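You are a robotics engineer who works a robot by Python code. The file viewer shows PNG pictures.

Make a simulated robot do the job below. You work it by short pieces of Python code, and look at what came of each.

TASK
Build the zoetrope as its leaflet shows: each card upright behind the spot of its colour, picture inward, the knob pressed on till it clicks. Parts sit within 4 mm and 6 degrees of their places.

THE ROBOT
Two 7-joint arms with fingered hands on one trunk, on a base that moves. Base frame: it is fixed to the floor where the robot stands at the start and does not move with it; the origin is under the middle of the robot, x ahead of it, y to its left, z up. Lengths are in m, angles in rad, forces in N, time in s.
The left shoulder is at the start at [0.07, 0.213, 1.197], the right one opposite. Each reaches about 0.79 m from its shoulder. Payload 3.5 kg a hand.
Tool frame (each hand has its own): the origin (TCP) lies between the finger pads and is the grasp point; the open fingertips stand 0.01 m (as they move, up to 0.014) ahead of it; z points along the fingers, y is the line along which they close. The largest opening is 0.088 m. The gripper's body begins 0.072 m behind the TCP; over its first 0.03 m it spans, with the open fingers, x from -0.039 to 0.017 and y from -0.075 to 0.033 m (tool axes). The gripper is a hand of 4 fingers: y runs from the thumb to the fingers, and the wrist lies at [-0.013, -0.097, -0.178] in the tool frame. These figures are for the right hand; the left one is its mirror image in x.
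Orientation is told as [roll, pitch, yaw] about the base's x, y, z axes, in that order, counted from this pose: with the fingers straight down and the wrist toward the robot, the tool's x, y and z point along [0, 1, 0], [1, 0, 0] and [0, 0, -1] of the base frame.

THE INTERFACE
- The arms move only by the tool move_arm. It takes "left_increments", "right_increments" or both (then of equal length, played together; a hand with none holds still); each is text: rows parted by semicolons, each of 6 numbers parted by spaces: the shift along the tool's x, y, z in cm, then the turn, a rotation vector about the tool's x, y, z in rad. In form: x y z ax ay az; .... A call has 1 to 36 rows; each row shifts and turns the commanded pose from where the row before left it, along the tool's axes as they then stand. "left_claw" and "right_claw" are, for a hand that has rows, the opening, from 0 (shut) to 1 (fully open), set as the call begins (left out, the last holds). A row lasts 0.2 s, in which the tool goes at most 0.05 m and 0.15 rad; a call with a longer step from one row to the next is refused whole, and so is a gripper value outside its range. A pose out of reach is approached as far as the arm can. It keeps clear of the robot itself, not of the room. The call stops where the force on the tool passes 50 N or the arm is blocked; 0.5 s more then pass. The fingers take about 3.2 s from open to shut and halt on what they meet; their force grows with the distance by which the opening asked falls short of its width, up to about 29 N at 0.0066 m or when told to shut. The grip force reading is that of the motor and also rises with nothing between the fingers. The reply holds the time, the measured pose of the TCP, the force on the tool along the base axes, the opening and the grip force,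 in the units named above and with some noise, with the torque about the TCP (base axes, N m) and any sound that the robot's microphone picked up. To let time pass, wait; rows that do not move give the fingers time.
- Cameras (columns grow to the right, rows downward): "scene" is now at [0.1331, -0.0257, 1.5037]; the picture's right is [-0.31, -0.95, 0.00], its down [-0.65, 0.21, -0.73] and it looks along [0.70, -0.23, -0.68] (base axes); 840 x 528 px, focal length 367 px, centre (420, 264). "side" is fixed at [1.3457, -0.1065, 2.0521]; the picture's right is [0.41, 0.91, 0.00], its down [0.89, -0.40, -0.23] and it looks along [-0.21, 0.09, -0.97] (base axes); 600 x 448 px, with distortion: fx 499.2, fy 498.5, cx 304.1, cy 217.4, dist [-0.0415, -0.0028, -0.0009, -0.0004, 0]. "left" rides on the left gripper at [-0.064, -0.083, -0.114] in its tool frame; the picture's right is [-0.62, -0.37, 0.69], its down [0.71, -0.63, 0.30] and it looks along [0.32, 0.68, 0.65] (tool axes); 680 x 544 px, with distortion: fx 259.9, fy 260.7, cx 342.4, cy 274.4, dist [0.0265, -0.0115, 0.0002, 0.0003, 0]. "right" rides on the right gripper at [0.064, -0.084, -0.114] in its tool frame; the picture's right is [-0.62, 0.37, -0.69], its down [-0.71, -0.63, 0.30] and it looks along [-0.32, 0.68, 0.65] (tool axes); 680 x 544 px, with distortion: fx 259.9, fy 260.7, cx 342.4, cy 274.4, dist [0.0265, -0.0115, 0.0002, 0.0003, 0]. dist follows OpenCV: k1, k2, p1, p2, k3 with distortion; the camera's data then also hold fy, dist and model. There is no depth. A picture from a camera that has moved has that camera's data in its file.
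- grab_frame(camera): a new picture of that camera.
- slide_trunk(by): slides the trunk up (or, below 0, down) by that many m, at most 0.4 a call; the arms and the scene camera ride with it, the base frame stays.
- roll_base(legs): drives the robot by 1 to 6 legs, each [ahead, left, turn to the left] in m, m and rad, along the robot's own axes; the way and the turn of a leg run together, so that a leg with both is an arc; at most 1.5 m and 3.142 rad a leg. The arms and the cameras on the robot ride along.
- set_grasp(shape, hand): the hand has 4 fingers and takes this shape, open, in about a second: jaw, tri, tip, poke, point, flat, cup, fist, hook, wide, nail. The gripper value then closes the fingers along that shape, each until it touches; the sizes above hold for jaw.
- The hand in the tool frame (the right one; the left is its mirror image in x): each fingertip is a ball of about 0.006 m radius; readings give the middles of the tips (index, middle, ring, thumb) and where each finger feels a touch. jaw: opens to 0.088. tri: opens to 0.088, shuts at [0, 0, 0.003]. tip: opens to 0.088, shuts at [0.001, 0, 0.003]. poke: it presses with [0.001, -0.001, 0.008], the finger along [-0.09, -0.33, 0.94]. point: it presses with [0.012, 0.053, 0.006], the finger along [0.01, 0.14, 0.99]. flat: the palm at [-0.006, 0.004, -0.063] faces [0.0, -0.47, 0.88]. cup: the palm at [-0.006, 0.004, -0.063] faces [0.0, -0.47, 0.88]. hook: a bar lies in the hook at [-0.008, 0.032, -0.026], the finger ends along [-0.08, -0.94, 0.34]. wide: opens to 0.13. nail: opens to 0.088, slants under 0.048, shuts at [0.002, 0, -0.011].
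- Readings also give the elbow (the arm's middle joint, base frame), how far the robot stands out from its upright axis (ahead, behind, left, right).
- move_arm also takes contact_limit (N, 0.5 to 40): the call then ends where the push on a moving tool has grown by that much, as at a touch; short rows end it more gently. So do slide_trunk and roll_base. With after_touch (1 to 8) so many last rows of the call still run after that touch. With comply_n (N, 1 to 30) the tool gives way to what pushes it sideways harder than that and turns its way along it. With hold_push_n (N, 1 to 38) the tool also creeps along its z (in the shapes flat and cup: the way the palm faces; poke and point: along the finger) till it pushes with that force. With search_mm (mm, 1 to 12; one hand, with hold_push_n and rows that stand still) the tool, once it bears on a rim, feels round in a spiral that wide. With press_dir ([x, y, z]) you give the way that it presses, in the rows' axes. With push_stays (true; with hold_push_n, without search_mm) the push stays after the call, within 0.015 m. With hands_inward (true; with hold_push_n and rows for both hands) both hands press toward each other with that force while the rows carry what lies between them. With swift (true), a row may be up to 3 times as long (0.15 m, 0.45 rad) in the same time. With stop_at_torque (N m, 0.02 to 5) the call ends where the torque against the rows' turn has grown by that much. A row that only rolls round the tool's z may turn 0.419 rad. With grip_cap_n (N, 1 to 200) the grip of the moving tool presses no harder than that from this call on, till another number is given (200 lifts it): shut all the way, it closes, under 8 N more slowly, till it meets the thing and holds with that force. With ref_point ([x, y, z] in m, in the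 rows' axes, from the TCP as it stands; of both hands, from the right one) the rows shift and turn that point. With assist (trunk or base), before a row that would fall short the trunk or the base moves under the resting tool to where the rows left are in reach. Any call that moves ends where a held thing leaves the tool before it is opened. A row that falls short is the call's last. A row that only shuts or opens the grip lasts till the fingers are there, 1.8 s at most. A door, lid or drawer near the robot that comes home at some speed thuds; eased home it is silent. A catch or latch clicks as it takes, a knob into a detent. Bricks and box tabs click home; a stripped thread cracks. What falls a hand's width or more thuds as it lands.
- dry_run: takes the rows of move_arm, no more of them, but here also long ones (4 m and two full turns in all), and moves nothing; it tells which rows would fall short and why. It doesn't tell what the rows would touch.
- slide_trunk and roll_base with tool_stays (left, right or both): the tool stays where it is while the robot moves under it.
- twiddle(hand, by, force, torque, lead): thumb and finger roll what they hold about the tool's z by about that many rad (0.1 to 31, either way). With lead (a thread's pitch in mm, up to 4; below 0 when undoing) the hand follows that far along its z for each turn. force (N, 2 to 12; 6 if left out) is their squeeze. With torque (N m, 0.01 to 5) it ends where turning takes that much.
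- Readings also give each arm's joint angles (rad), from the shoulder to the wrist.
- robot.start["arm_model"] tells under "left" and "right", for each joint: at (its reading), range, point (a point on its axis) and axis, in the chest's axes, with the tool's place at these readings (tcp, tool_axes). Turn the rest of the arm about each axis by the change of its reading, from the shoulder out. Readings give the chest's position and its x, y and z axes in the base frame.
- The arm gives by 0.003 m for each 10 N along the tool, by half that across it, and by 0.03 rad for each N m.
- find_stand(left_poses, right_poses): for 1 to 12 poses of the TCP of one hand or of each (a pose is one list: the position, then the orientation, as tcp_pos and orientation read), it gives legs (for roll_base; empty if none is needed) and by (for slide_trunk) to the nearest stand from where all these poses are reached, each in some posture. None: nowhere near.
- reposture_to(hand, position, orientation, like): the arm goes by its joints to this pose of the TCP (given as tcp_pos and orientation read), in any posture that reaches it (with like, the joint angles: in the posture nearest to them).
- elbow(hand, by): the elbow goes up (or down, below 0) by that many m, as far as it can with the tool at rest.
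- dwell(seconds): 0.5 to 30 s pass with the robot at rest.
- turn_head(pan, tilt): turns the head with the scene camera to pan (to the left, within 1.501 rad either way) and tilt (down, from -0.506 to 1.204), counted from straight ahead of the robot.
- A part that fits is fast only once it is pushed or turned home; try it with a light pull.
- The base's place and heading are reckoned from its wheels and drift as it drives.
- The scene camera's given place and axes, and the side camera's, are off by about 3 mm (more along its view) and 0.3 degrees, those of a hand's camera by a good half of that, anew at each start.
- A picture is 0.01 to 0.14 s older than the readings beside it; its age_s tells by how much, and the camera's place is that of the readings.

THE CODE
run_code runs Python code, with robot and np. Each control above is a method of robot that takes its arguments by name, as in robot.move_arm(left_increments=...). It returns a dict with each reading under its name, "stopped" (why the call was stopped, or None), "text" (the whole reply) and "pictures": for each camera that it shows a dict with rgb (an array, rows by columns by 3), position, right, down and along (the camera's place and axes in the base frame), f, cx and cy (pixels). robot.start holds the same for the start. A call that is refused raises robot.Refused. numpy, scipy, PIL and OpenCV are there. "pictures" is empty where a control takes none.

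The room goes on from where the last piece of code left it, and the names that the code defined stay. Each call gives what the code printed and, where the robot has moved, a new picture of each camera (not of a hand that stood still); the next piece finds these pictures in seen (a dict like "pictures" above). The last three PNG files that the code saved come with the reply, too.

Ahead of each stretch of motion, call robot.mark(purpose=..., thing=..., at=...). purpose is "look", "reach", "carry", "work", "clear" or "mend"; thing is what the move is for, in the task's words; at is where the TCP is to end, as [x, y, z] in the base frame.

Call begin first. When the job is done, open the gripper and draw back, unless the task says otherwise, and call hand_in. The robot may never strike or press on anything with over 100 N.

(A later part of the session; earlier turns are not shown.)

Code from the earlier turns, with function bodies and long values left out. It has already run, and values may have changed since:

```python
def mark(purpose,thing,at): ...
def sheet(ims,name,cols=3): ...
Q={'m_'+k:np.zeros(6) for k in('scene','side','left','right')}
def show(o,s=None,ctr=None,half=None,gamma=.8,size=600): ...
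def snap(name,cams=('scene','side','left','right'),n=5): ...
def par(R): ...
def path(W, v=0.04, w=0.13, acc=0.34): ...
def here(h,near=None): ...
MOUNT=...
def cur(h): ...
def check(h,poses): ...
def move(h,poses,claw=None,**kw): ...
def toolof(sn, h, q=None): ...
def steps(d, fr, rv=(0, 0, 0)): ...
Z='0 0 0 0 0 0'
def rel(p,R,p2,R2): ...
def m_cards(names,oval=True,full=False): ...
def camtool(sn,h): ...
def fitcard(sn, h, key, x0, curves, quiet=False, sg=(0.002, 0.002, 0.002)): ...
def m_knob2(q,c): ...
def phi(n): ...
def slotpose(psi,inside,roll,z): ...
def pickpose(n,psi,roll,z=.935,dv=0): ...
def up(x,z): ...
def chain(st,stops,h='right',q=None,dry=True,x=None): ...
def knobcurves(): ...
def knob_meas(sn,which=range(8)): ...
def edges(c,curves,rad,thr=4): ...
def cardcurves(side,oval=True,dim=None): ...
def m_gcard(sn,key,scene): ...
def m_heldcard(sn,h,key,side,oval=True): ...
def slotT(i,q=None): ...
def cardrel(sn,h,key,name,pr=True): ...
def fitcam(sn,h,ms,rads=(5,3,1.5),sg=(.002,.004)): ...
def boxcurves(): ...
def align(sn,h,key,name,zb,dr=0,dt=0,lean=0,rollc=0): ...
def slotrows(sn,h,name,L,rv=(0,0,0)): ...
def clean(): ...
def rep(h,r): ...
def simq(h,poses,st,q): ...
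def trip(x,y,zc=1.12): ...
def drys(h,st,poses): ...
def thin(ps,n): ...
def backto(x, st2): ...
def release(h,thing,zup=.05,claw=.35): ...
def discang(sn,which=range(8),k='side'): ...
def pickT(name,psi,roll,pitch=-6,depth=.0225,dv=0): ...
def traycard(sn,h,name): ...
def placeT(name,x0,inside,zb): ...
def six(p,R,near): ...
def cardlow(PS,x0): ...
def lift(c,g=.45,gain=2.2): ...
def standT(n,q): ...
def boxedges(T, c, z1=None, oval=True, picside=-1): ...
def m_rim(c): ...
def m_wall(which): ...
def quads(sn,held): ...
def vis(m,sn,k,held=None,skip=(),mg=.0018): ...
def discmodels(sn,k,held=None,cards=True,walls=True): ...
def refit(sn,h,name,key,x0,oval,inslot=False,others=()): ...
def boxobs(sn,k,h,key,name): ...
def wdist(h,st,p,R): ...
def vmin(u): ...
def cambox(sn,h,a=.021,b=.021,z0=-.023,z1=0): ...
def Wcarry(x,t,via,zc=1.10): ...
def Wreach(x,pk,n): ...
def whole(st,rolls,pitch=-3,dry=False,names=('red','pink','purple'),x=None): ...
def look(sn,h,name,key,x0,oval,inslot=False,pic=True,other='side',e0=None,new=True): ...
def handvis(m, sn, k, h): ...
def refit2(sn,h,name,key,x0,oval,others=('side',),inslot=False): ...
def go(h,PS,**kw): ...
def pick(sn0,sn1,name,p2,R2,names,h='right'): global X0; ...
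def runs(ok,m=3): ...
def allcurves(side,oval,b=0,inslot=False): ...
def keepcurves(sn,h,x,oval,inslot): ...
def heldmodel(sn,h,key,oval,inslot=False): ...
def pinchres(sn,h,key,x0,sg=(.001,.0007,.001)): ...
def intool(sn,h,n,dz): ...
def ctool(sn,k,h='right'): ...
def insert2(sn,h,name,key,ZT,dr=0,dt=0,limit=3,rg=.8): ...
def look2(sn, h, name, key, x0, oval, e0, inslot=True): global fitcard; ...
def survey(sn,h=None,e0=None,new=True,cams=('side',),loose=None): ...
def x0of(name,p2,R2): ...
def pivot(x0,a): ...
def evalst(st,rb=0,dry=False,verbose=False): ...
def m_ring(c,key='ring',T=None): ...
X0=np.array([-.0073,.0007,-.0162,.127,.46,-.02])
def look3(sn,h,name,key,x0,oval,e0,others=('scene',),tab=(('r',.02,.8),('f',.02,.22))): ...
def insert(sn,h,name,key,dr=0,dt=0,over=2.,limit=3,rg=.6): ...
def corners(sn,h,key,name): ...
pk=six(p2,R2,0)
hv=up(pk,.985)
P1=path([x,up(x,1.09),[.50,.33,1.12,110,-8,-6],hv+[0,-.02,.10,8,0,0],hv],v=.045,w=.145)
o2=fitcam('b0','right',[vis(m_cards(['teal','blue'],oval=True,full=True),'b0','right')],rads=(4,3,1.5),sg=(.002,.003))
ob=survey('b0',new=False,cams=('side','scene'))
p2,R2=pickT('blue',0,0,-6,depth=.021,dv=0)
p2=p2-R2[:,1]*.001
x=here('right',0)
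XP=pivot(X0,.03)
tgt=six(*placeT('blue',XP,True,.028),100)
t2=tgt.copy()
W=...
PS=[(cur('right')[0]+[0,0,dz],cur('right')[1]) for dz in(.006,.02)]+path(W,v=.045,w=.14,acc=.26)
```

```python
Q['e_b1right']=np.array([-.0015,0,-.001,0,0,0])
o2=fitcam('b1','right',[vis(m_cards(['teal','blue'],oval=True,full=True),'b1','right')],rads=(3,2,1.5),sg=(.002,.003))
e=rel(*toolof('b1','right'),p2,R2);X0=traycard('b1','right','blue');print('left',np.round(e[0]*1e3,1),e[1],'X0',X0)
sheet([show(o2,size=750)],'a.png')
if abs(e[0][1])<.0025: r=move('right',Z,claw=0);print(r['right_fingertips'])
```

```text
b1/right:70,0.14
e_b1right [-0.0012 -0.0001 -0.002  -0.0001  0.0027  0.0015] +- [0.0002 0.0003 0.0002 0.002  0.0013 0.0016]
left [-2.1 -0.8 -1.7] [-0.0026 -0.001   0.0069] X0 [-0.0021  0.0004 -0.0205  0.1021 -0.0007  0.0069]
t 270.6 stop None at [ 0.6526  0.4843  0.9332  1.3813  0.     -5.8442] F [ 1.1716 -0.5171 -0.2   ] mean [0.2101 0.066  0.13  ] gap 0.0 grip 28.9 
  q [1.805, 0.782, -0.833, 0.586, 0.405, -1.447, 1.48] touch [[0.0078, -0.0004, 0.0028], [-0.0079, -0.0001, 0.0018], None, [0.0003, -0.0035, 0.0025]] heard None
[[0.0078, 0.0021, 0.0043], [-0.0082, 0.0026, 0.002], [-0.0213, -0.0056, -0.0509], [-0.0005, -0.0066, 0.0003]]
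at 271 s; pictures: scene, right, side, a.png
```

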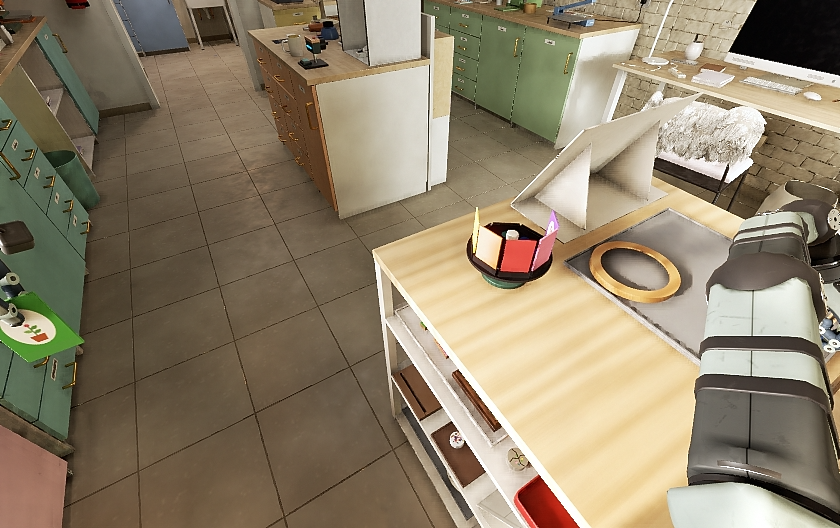

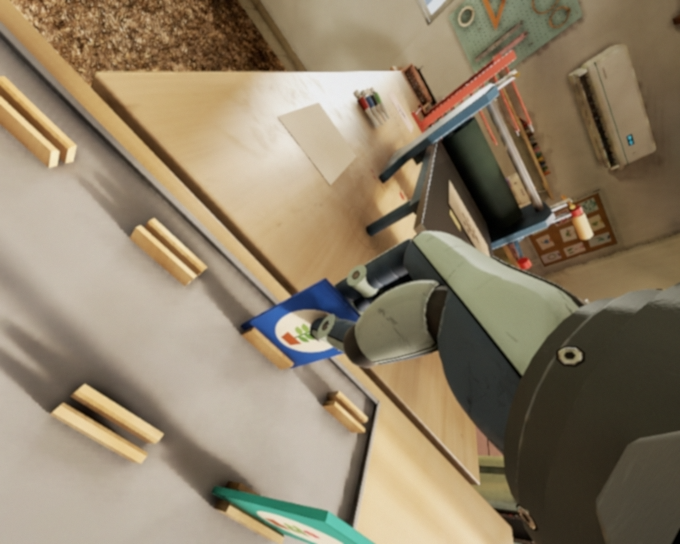

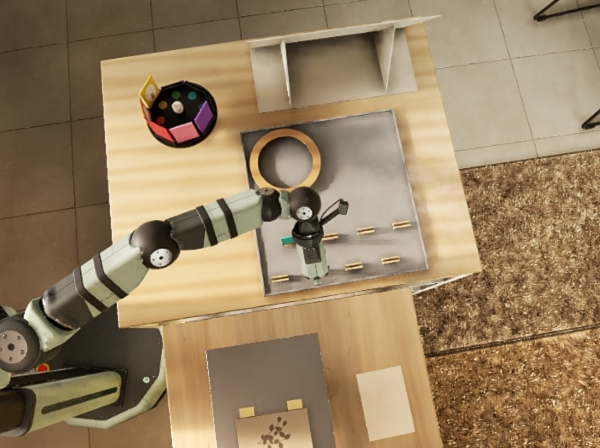

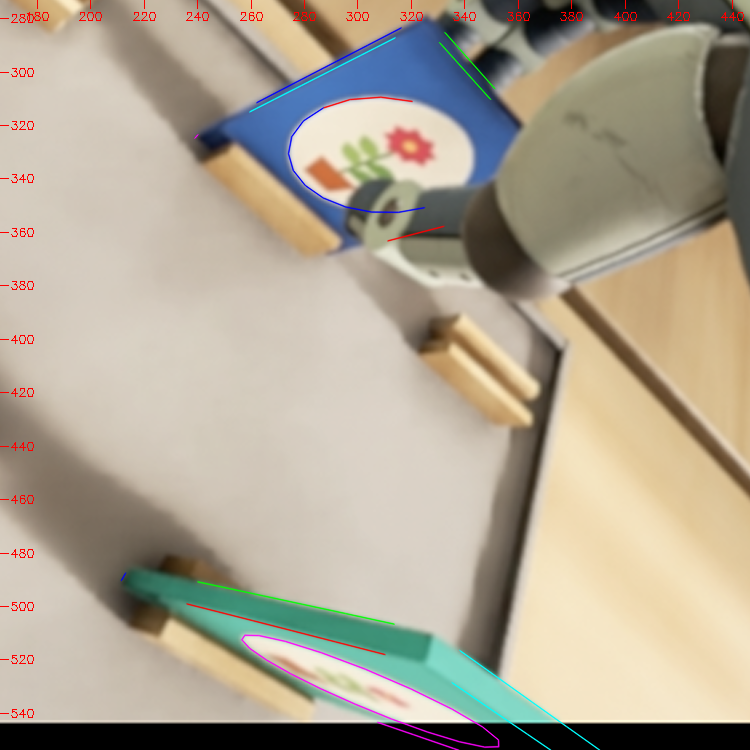

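```python
x=here('right',0);XP=pivot(X0,.03);tgt=six(*placeT('blue',XP,True,.028),100);t2=tgt.copy();t2[:3]+=slotT(6)[1]@[0,.003,0];print(tgt)
W=[up(x,x[2]+.02),x+[0,-.002,.055,0,0,0],x+[-.005,-.02,.145,4,0,0],[.42,.30,1.125,60,0,-6],up(t2,1.135)+np.r_[slotT(6)[1]@[0,.002,0],0,0,0],up(t2,1.09),t2]
PS=[(cur('right')[0]+[0,0,dz],cur('right')[1]) for dz in(.006,.02)]+path(W,v=.04,w=.14,acc=.28)
check('right',PS);cardlow(PS[-8:],XP)
mark('carry','blue card',tgt[:3]-[0,0,.029]);r=go('right',PS)
SIDEOK=False
oc,o=look('b2','right','blue','x_bl',X0,True,e0=[-.001,0,-.001,0,0,0])
```

```text
[  0.2064   0.2884   1.0183 100.4105   0.0189  -7.5709]
rows 23 err 0.0002 margin 0.28 wd 0.553 leaflet [0.463 0.306 0.24  0.113 0.113] q [ 2.06 -0.03 -0.59  0.92  0.15 -0.75  0.88] elbow [ 0.465 -0.006  1.239]
every row is in reach
[0.32  0.294 1.13 ] [79.  0. -7.] [0.346 0.286 1.062] [0.296 0.297 1.062]
[0.281 0.292 1.131] [86.  0. -7.] [0.309 0.287 1.063] [0.257 0.292 1.063]
[0.243 0.29  1.13 ] [93.  0. -7.] [0.271 0.289 1.062] [0.219 0.287 1.062]
[0.206 0.288 1.12 ] [100.   0.  -8.] [0.234 0.291 1.053] [0.183 0.282 1.053]
[0.203 0.288 1.083] [100.   0.  -8.] [0.231 0.291 1.015] [0.18  0.282 1.015]
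[0.203 0.288 1.051] [100.   0.  -8.] [0.231 0.291 0.983] [0.18  0.282 0.983]
[0.203 0.288 1.029] [100.   0.  -8.] [0.231 0.291 0.961] [0.18  0.282 0.961]
[0.203 0.288 1.018] [100.   0.  -8.] [0.231 0.291 0.951] [0.18  0.282 0.951]
t 276.2 stop None at [  0.2043   0.2888   1.0171 100.7168  -0.1135  -7.7349] F [-0.0454 -0.2189  0.    ] mean None gap 0.0 grip 28.9 
  q [2.077, -0.037, -0.602, 0.958, 0.133, -0.728, 0.887] touch [[0.0075, -0.0008, 0.0034], [-0.0068, 0.0012, 0.0017], None, [-0.0001, -0.0028, 0.0018]] heard None
cam [-0.0018  0.     -0.0001  0.0002 -0.0026 -0.0001] {'yellow': np.float64(-0.0), 'orange': np.float64(-0.0), 'red': np.float64(-0.0), 'pink': np.float64(-0.003), 'purple': np.float64(0.006)}
x_bl [-0.0018  0.0019 -0.0215  0.1519  0.0075 -0.1566] bloom [-0.0001] pinch [-0.1623  0.0211  1.1904]
radial,tang,z(mm): cornerA [  3.79 -21.61  27.3 ] cornerB [-4.82 29.27 27.09] mid [-0.51  3.83 27.19] top [  0.92   4.44 115.28]
at 276 s; pictures: scene, right, side, a.png
```

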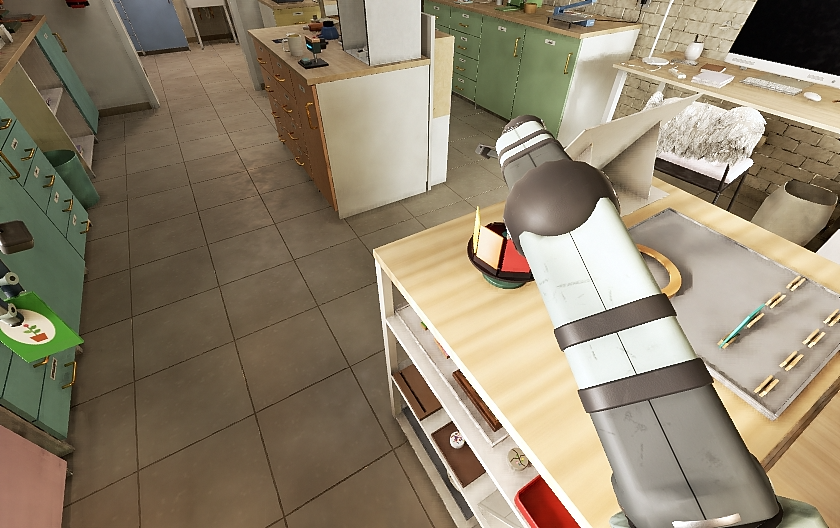

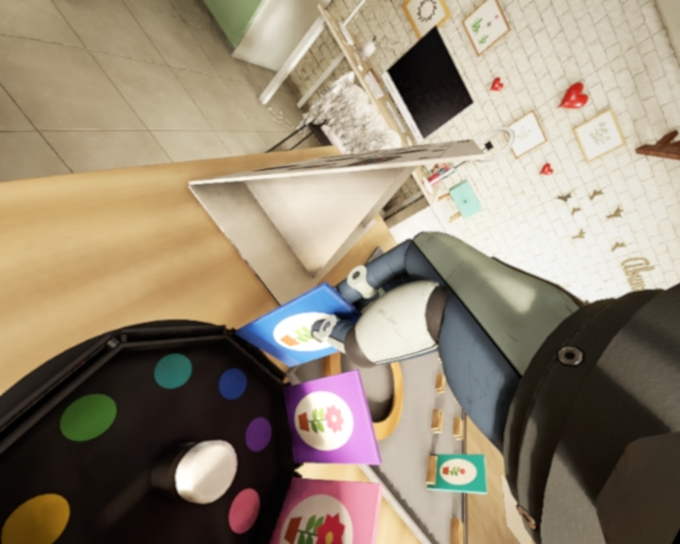

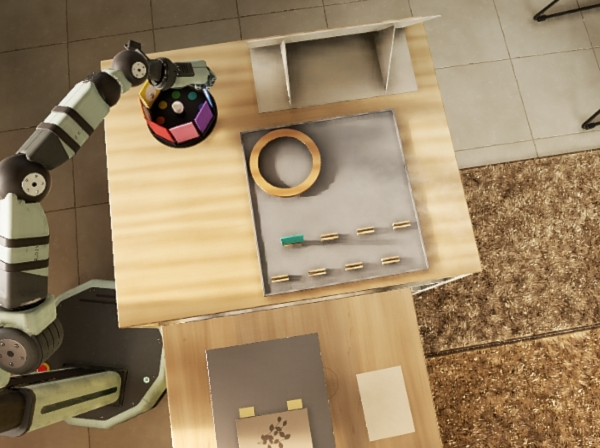

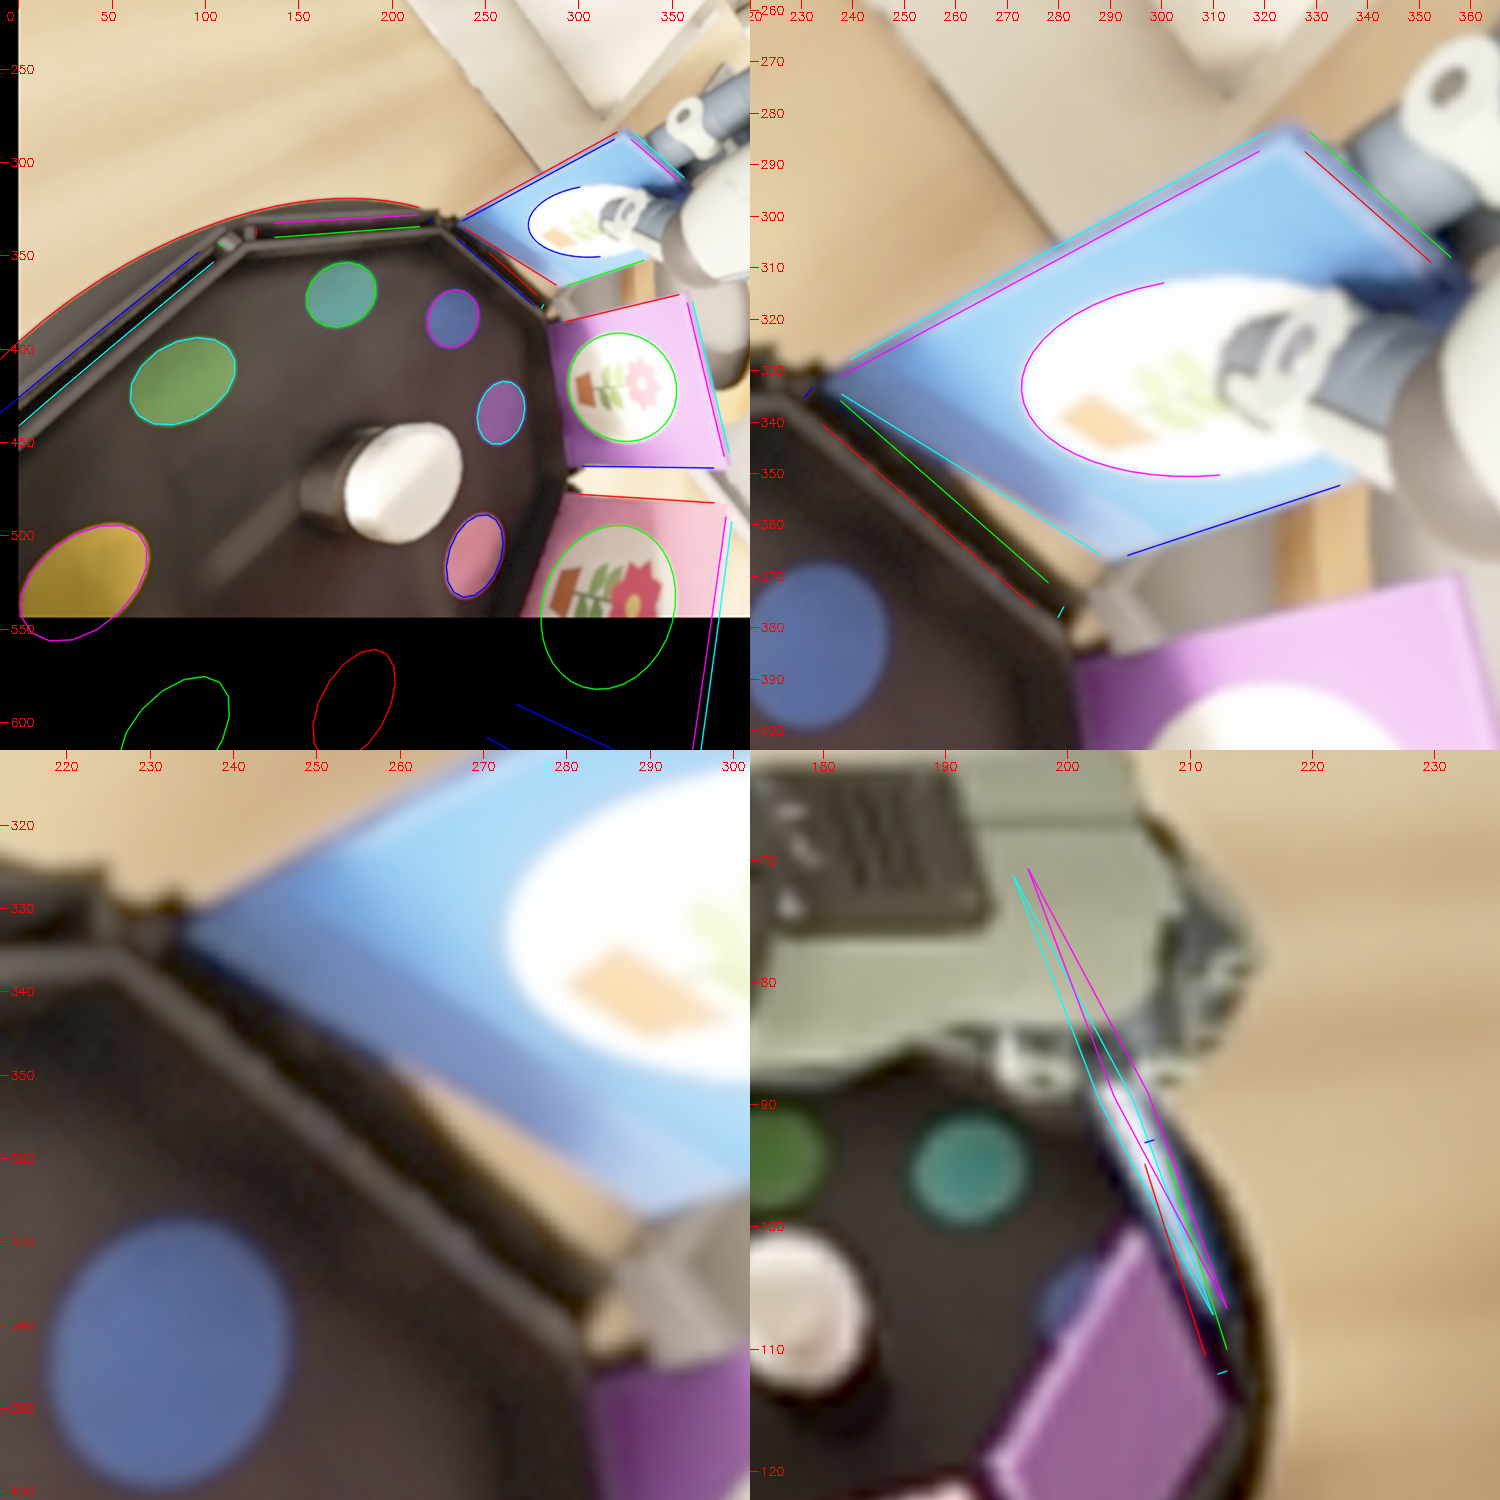

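```python
oo=refit2('b2','right','blue','x_bl',X0,True)
d,rv,p2,R2=align('b2','right','x_bl','blue',.0155,dr=-.00025)
r=go('right',steps(d,[1,2,2,1],rv)+'; '+Z)
XB=Q['x_bl'].copy()
oc,o=look('b3','right','blue','x_bl',XB,True,e0=Q['e_b2right'])
oo=refit2('b3','right','blue','x_bl',X0,True)
```

```text
b2/right:108,0.15 b2/side:28,0.19
x_bl [-0.0016  0.0015 -0.022   0.1498  0.0079 -0.156 ] +- [0.0002 0.0004 0.0004 0.0028 0.0028 0.0041]
x_b [-0.0002] +- [0.0001]
pinch [-0.4318  0.6001  1.6143]
radial,tang,z(mm): cornerA [  3.46 -21.36  27.72] cornerB [-5.11 29.52 27.52] mid [-0.83  4.08 27.62] top [  0.44   4.62 115.71]
d [-4.77 -1.8  11.95] rv [-0.014 -0.018  0.166] to [0.207  0.2887 1.0043] [91.0698  0.2154 -8.5843]
t 277.4 stop None at [ 0.2084  0.2883  1.0052 91.0426  0.34   -8.4799] F [ 0.1537 -0.58   -0.4   ] mean None gap 0.0 grip 28.8 
  q [1.998, -0.045, -0.611, 0.864, 0.232, -0.853, 0.986] touch [[0.0072, -0.001, 0.0037], [-0.007, 0.0017, 0.0013], None, [0.0001, -0.0025, 0.0029]] heard None
cam [-0.0015 -0.001  -0.0009  0.0005 -0.0032  0.0014] {'yellow': np.float64(0.0), 'orange': np.float64(-0.0), 'red': np.float64(0.0), 'pink': np.float64(-0.003), 'purple': np.float64(0.006)}
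x_bl [-0.0015  0.0014 -0.0221  0.1461  0.0076 -0.1543] bloom [-0.0002] pinch [-0.0615  0.6162  0.0868]
radial,tang,z(mm): cornerA [ -0.31 -25.02  15.65] cornerB [-0.2  26.58 15.6 ] mid [-0.25  0.78 15.62] top [ -0.51   0.87 103.72]
b3/right:101,0.19 b3/side:16,0.30
x_bl [-0.0018  0.0019 -0.0215  0.1487  0.009  -0.1528] +- [0.0003 0.0004 0.0005 0.003  0.0031 0.0045]
x_b [-0.0001] +- [0.0001]
pinch [-0.153 -0.075  1.145]
radial,tang,z(mm): cornerA [ -0.02 -25.25  15.05] cornerB [ 0.16 26.35 15.08] mid [ 0.07  0.55 15.06] top [  0.03   0.49 103.16]
at 277 s; pictures: scene, right, side, a.png
```

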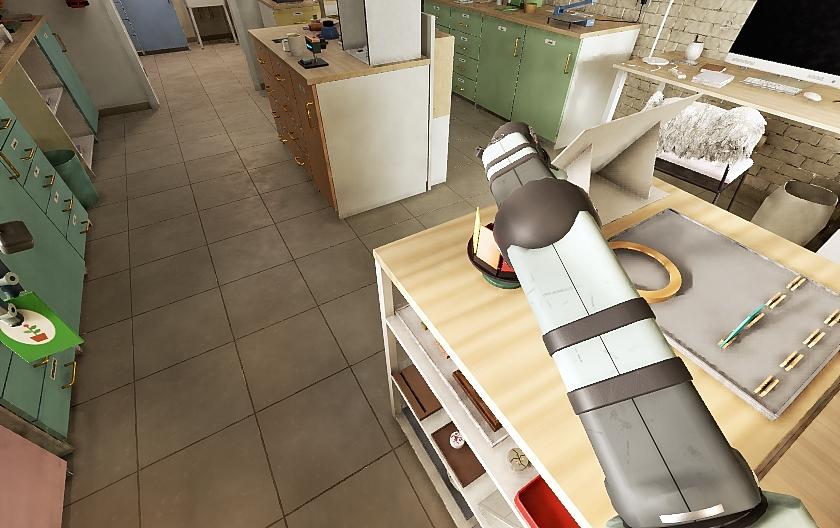

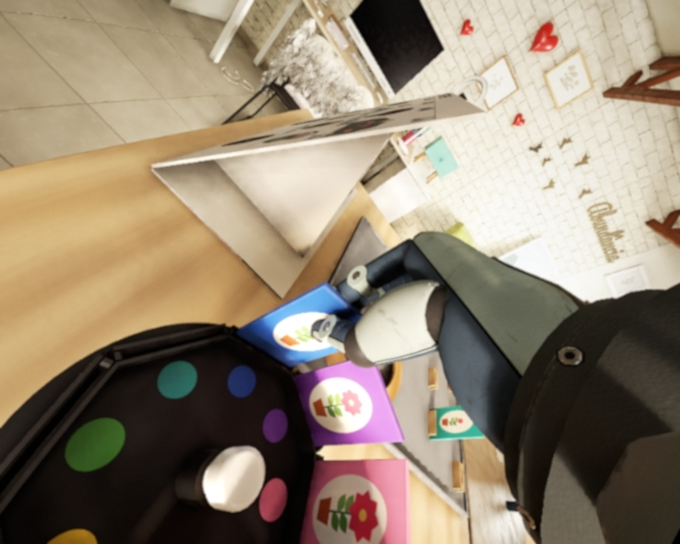

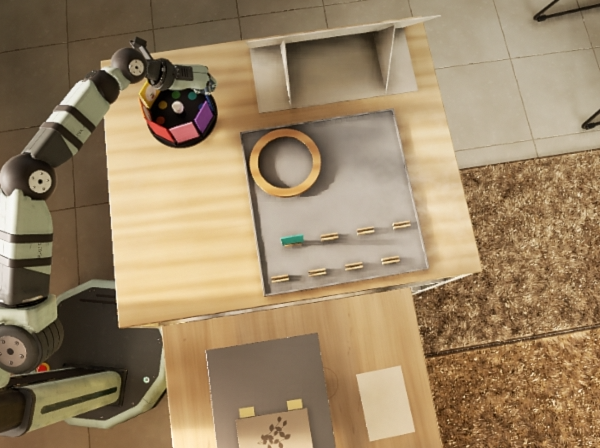

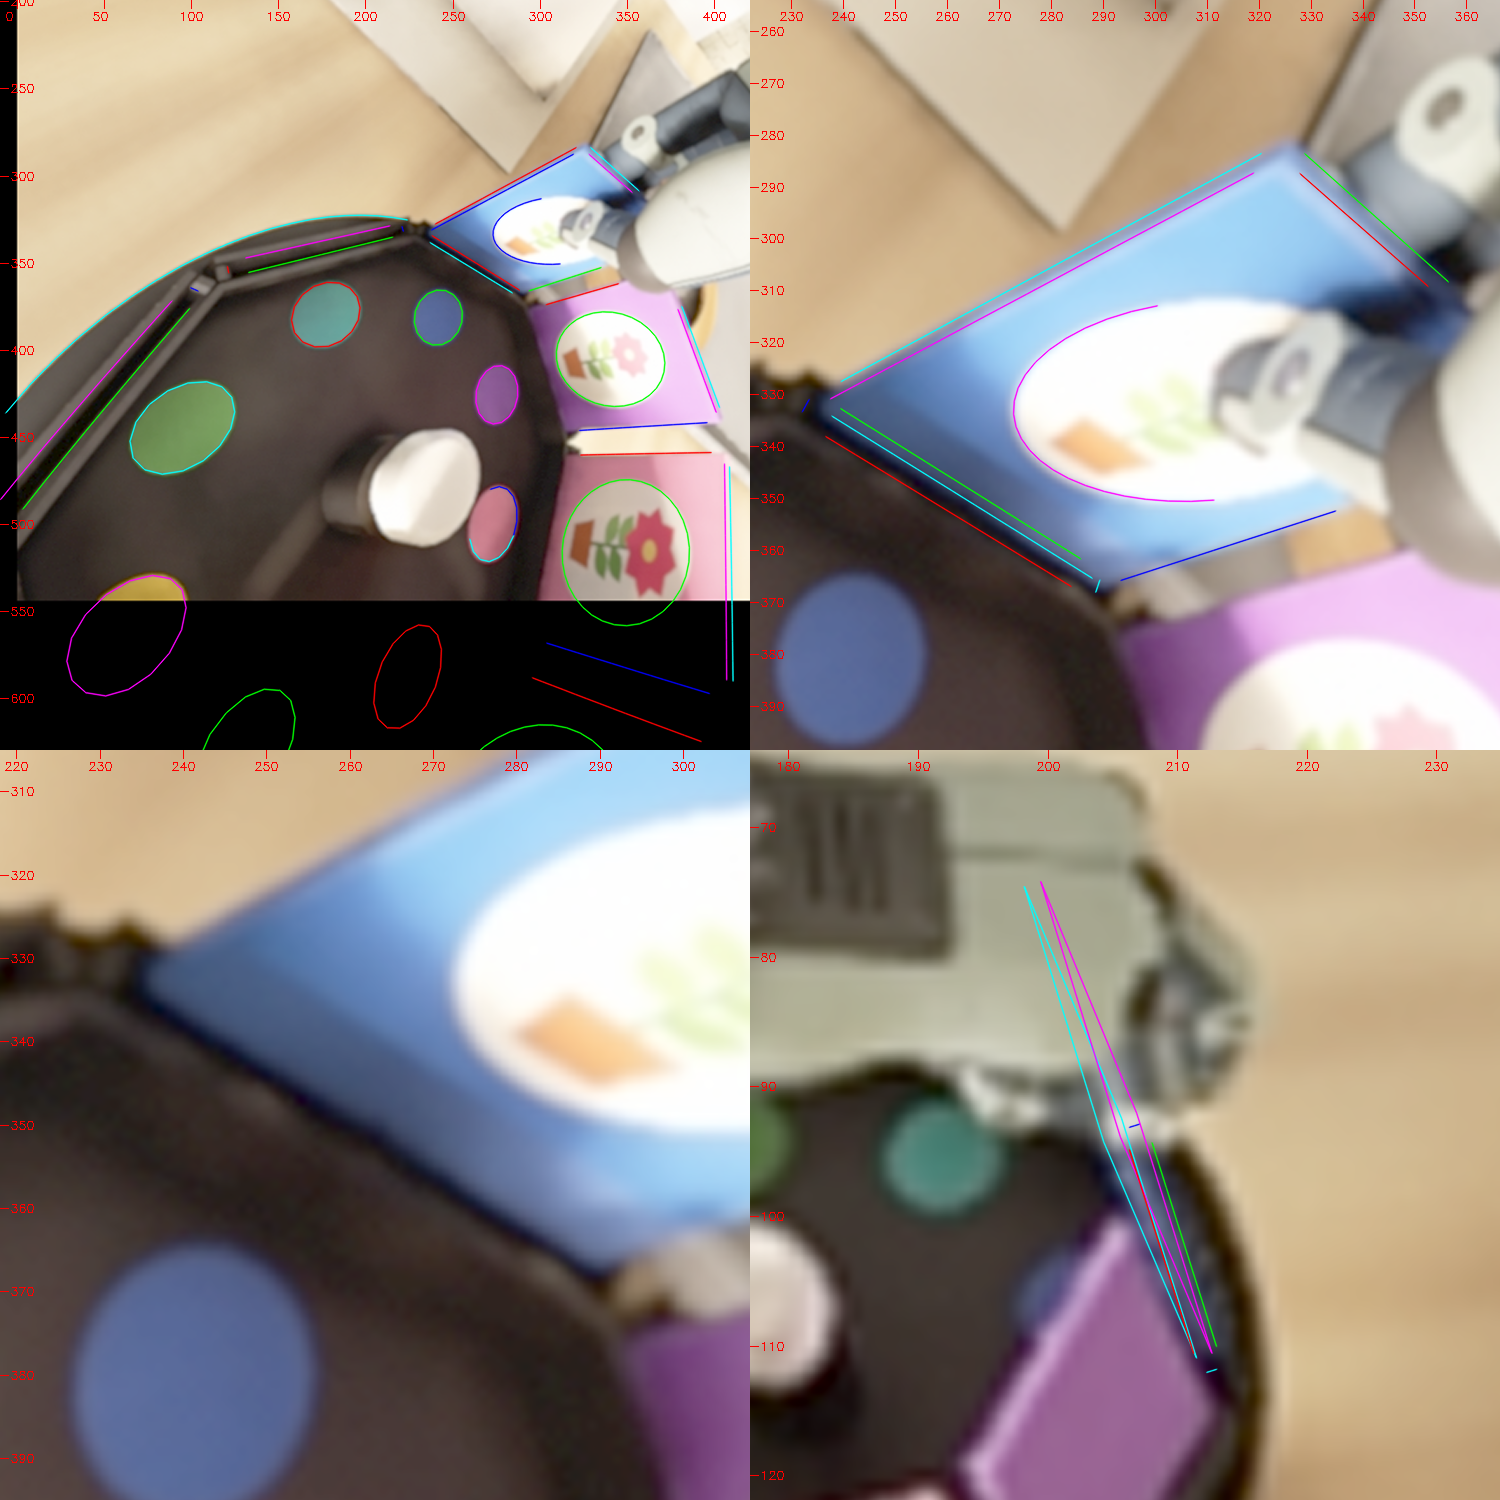

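```python
r=insert('b3','right','blue','x_bl',dr=-.05,dt=0,rg=0)
snap('b4',('scene','side','right'));oc,o=look2('b4','right','blue','x_bl',Q['x_bl'].copy(),True,Q['e_b3right'])
```

```text
t 280.1 stop None at [ 0.2082  0.288   0.9879 91.0426  0.34   -8.4799] F [0.0594 0.9468 3.1   ] mean [0.1205 0.0526 2.45  ] gap 0.0 grip 28.3 
  q [1.974, -0.042, -0.599, 0.874, 0.239, -0.822, 0.998] touch [[0.007, -0.0006, 0.0034], [-0.0065, 0.0017, 0.0022], None, [0.0003, -0.0026, 0.0018]] heard None
cam [-0.0017 -0.0017 -0.0007  0.0116 -0.001  -0.002 ] {'yellow': np.float64(0.0), 'orange': np.float64(0.0), 'red': np.float64(-0.0), 'pink': np.float64(0.008), 'purple': np.float64(0.019)}
x_bl [-0.0016  0.0024 -0.0214  0.1612  0.0015 -0.1343] bloom [-0.0002] pinch [-0.0204 -0.1396 -0.0583]
radial,tang,z(mm): cornerA [ -1.2  -26.    -0.76] cornerB [ 0.11 25.58 -0.89] mid [-0.55 -0.21 -0.83] top [-0.28  0.01 87.27]
at 280 s; pictures: scene, right, side, a.png
```

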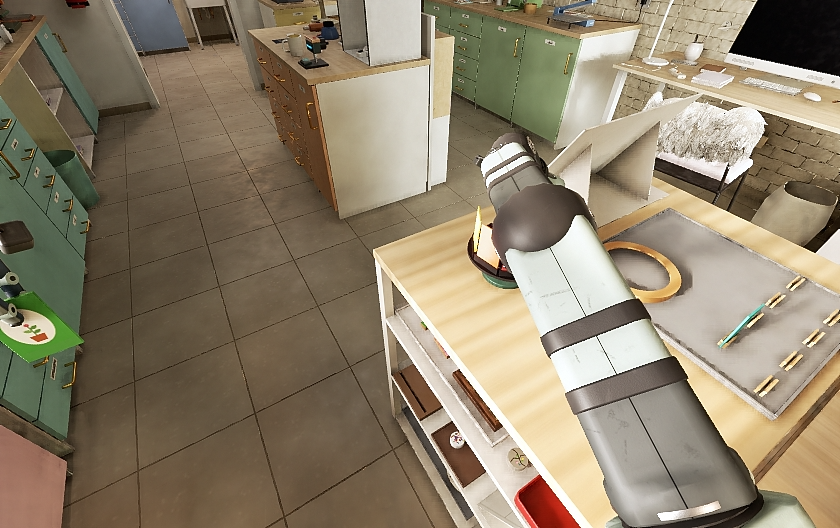

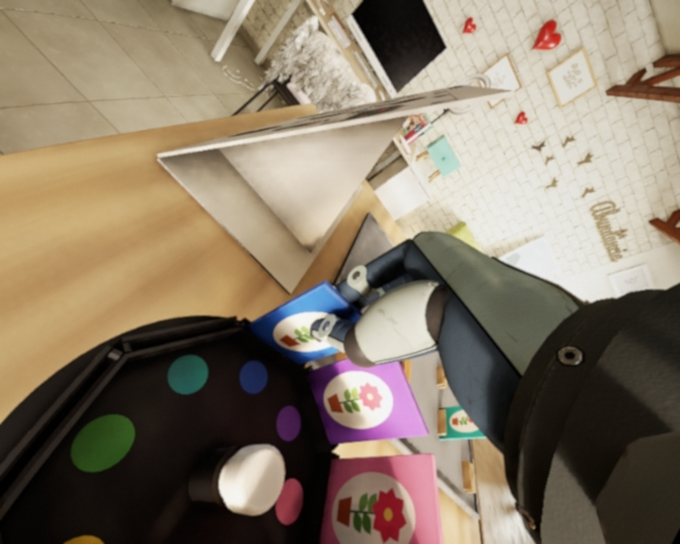

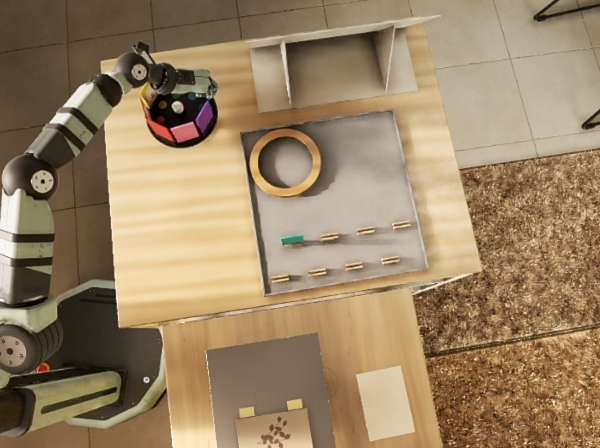

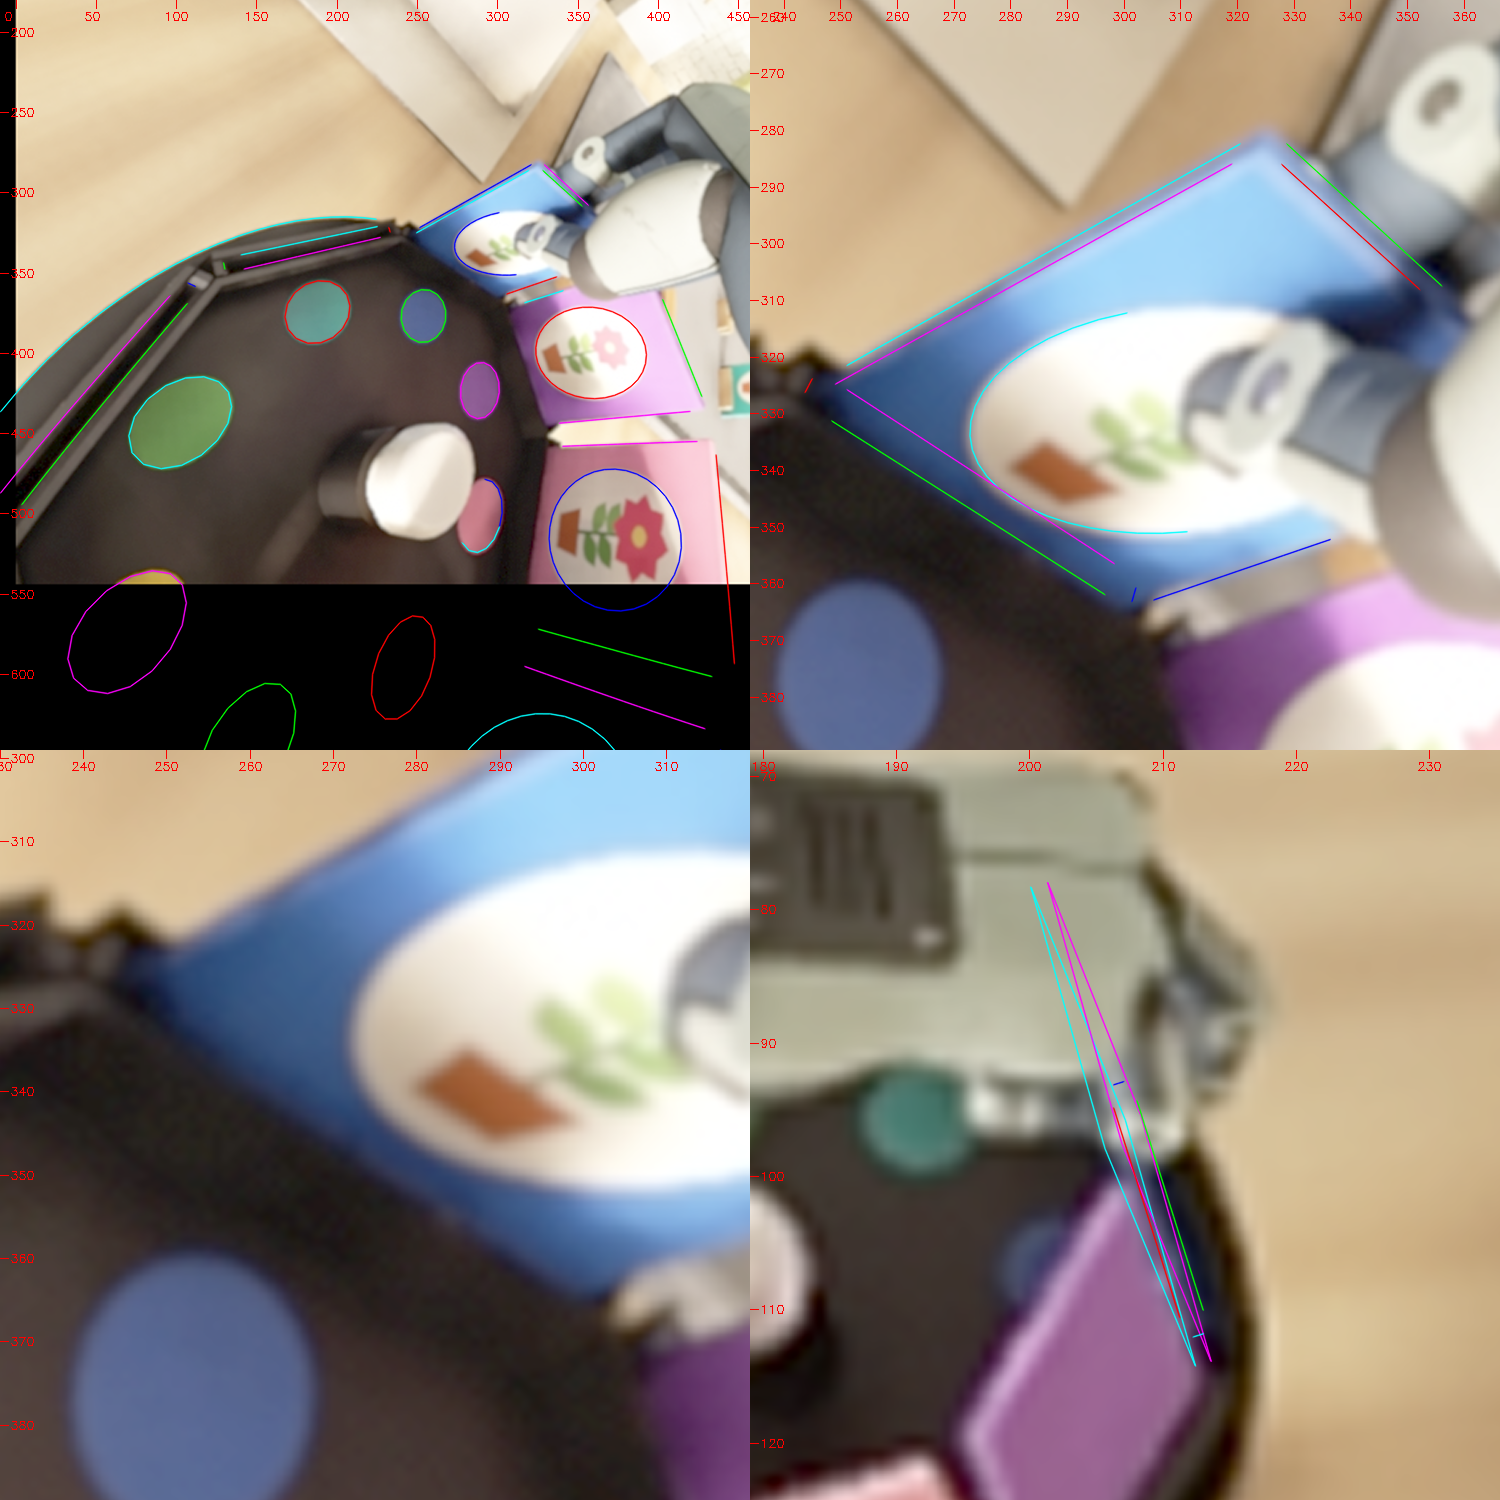

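```python
release('right','blue card',zup=.05)
PLACED=['yellow','orange','red','pink','purple','blue'];Q['s_blue']=np.array([-.0003,0,-.0013,0,0,0])
snap('b5',('scene','side','right'))
p2,R2=pickT('teal',0,0,-6,depth=.0205,dv=0);p2=p2-R2[:,1]*.0015;pk=six(p2,R2,0);hv=up(pk,.985);x=here('right',90)
P1=path([x,up(x,1.09),hv+[-.01,-.02,.10,4,0,0],hv],v=.045,w=.145);check('right',P1)
mark('reach','teal card',p2);r=go('right',P1)
snap('t0',('scene','side','right'))
Q['e_t0right']=np.array([-.001,0,-.0015,0,0,0])
o2=fitcam('t0','right',[vis(m_cards(['teal'],oval=True,full=True),'t0','right')],rads=(3,2,1.5),sg=(.002,.003))
print(toolof('t0','right')[0]);SIDEOK=True;ob=survey('t0',new=False,cams=('side','scene'));sheet([show(o,size=600) for o in[o2]+ob],'a.png')
```

```text
t 283.4 stop None at [ 0.2091  0.2882  1.0379 91.0423  0.3401 -8.4226] F [ 1.1716 -0.5171  0.2   ] mean None gap 0.0315 grip 0.0 
  q [2.042, -0.04, -0.627, 0.831, 0.227, -0.915, 0.948] touch None heard None
rows 14 err 0.0002 margin 0.37 wd 0.570 leaflet [0.444 0.27  0.235 0.125 0.125] q [ 1.87  0.57 -0.9   0.63  0.53 -1.61  1.42] elbow [0.543 0.149 1.172]
every row is in reach
t 287.3 stop None at [ 0.5716  0.437   0.9842  1.2155  0.057  -6.0734] F [ 0.2644  0.1735 -0.1   ] mean None gap 0.0315 grip 0.1 
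  q [1.909, 0.55, -0.897, 0.71, 0.492, -1.566, 1.466] touch None heard None
t0/right:51,0.19
e_t0right [-0.0005  0.0013 -0.0017  0.0002  0.0007  0.    ] +- [0.0007 0.0006 0.0006 0.0024 0.0025 0.0028]
[0.5716 0.4382 0.9831]
disc [ 0.2218  0.2136  0.9227 -2.9642] -2.966861626857671
e_t0scene [ 0.0003  0.0013 -0.0003 -0.0018  0.0005  0.0005]
s_yellow [-0.0003 -0.0007 -0.0014 -0.0074  0.0008 -0.0012]
s_orange [ 0.0001 -0.0003 -0.0014  0.0104  0.0004  0.0074]
s_red [ 0.0002 -0.0001 -0.0012 -0.0118  0.0002  0.0094]
s_pink [-0.0001 -0.     -0.0013 -0.0165 -0.0002  0.003 ]
s_purple [-0.0001 -0.0002 -0.0013 -0.0263  0.0002 -0.0052]
s_blue [ 0.0005  0.0004 -0.0016  0.0136 -0.002   0.0246]
at 287 s; pictures: scene, right, side, a.png
```

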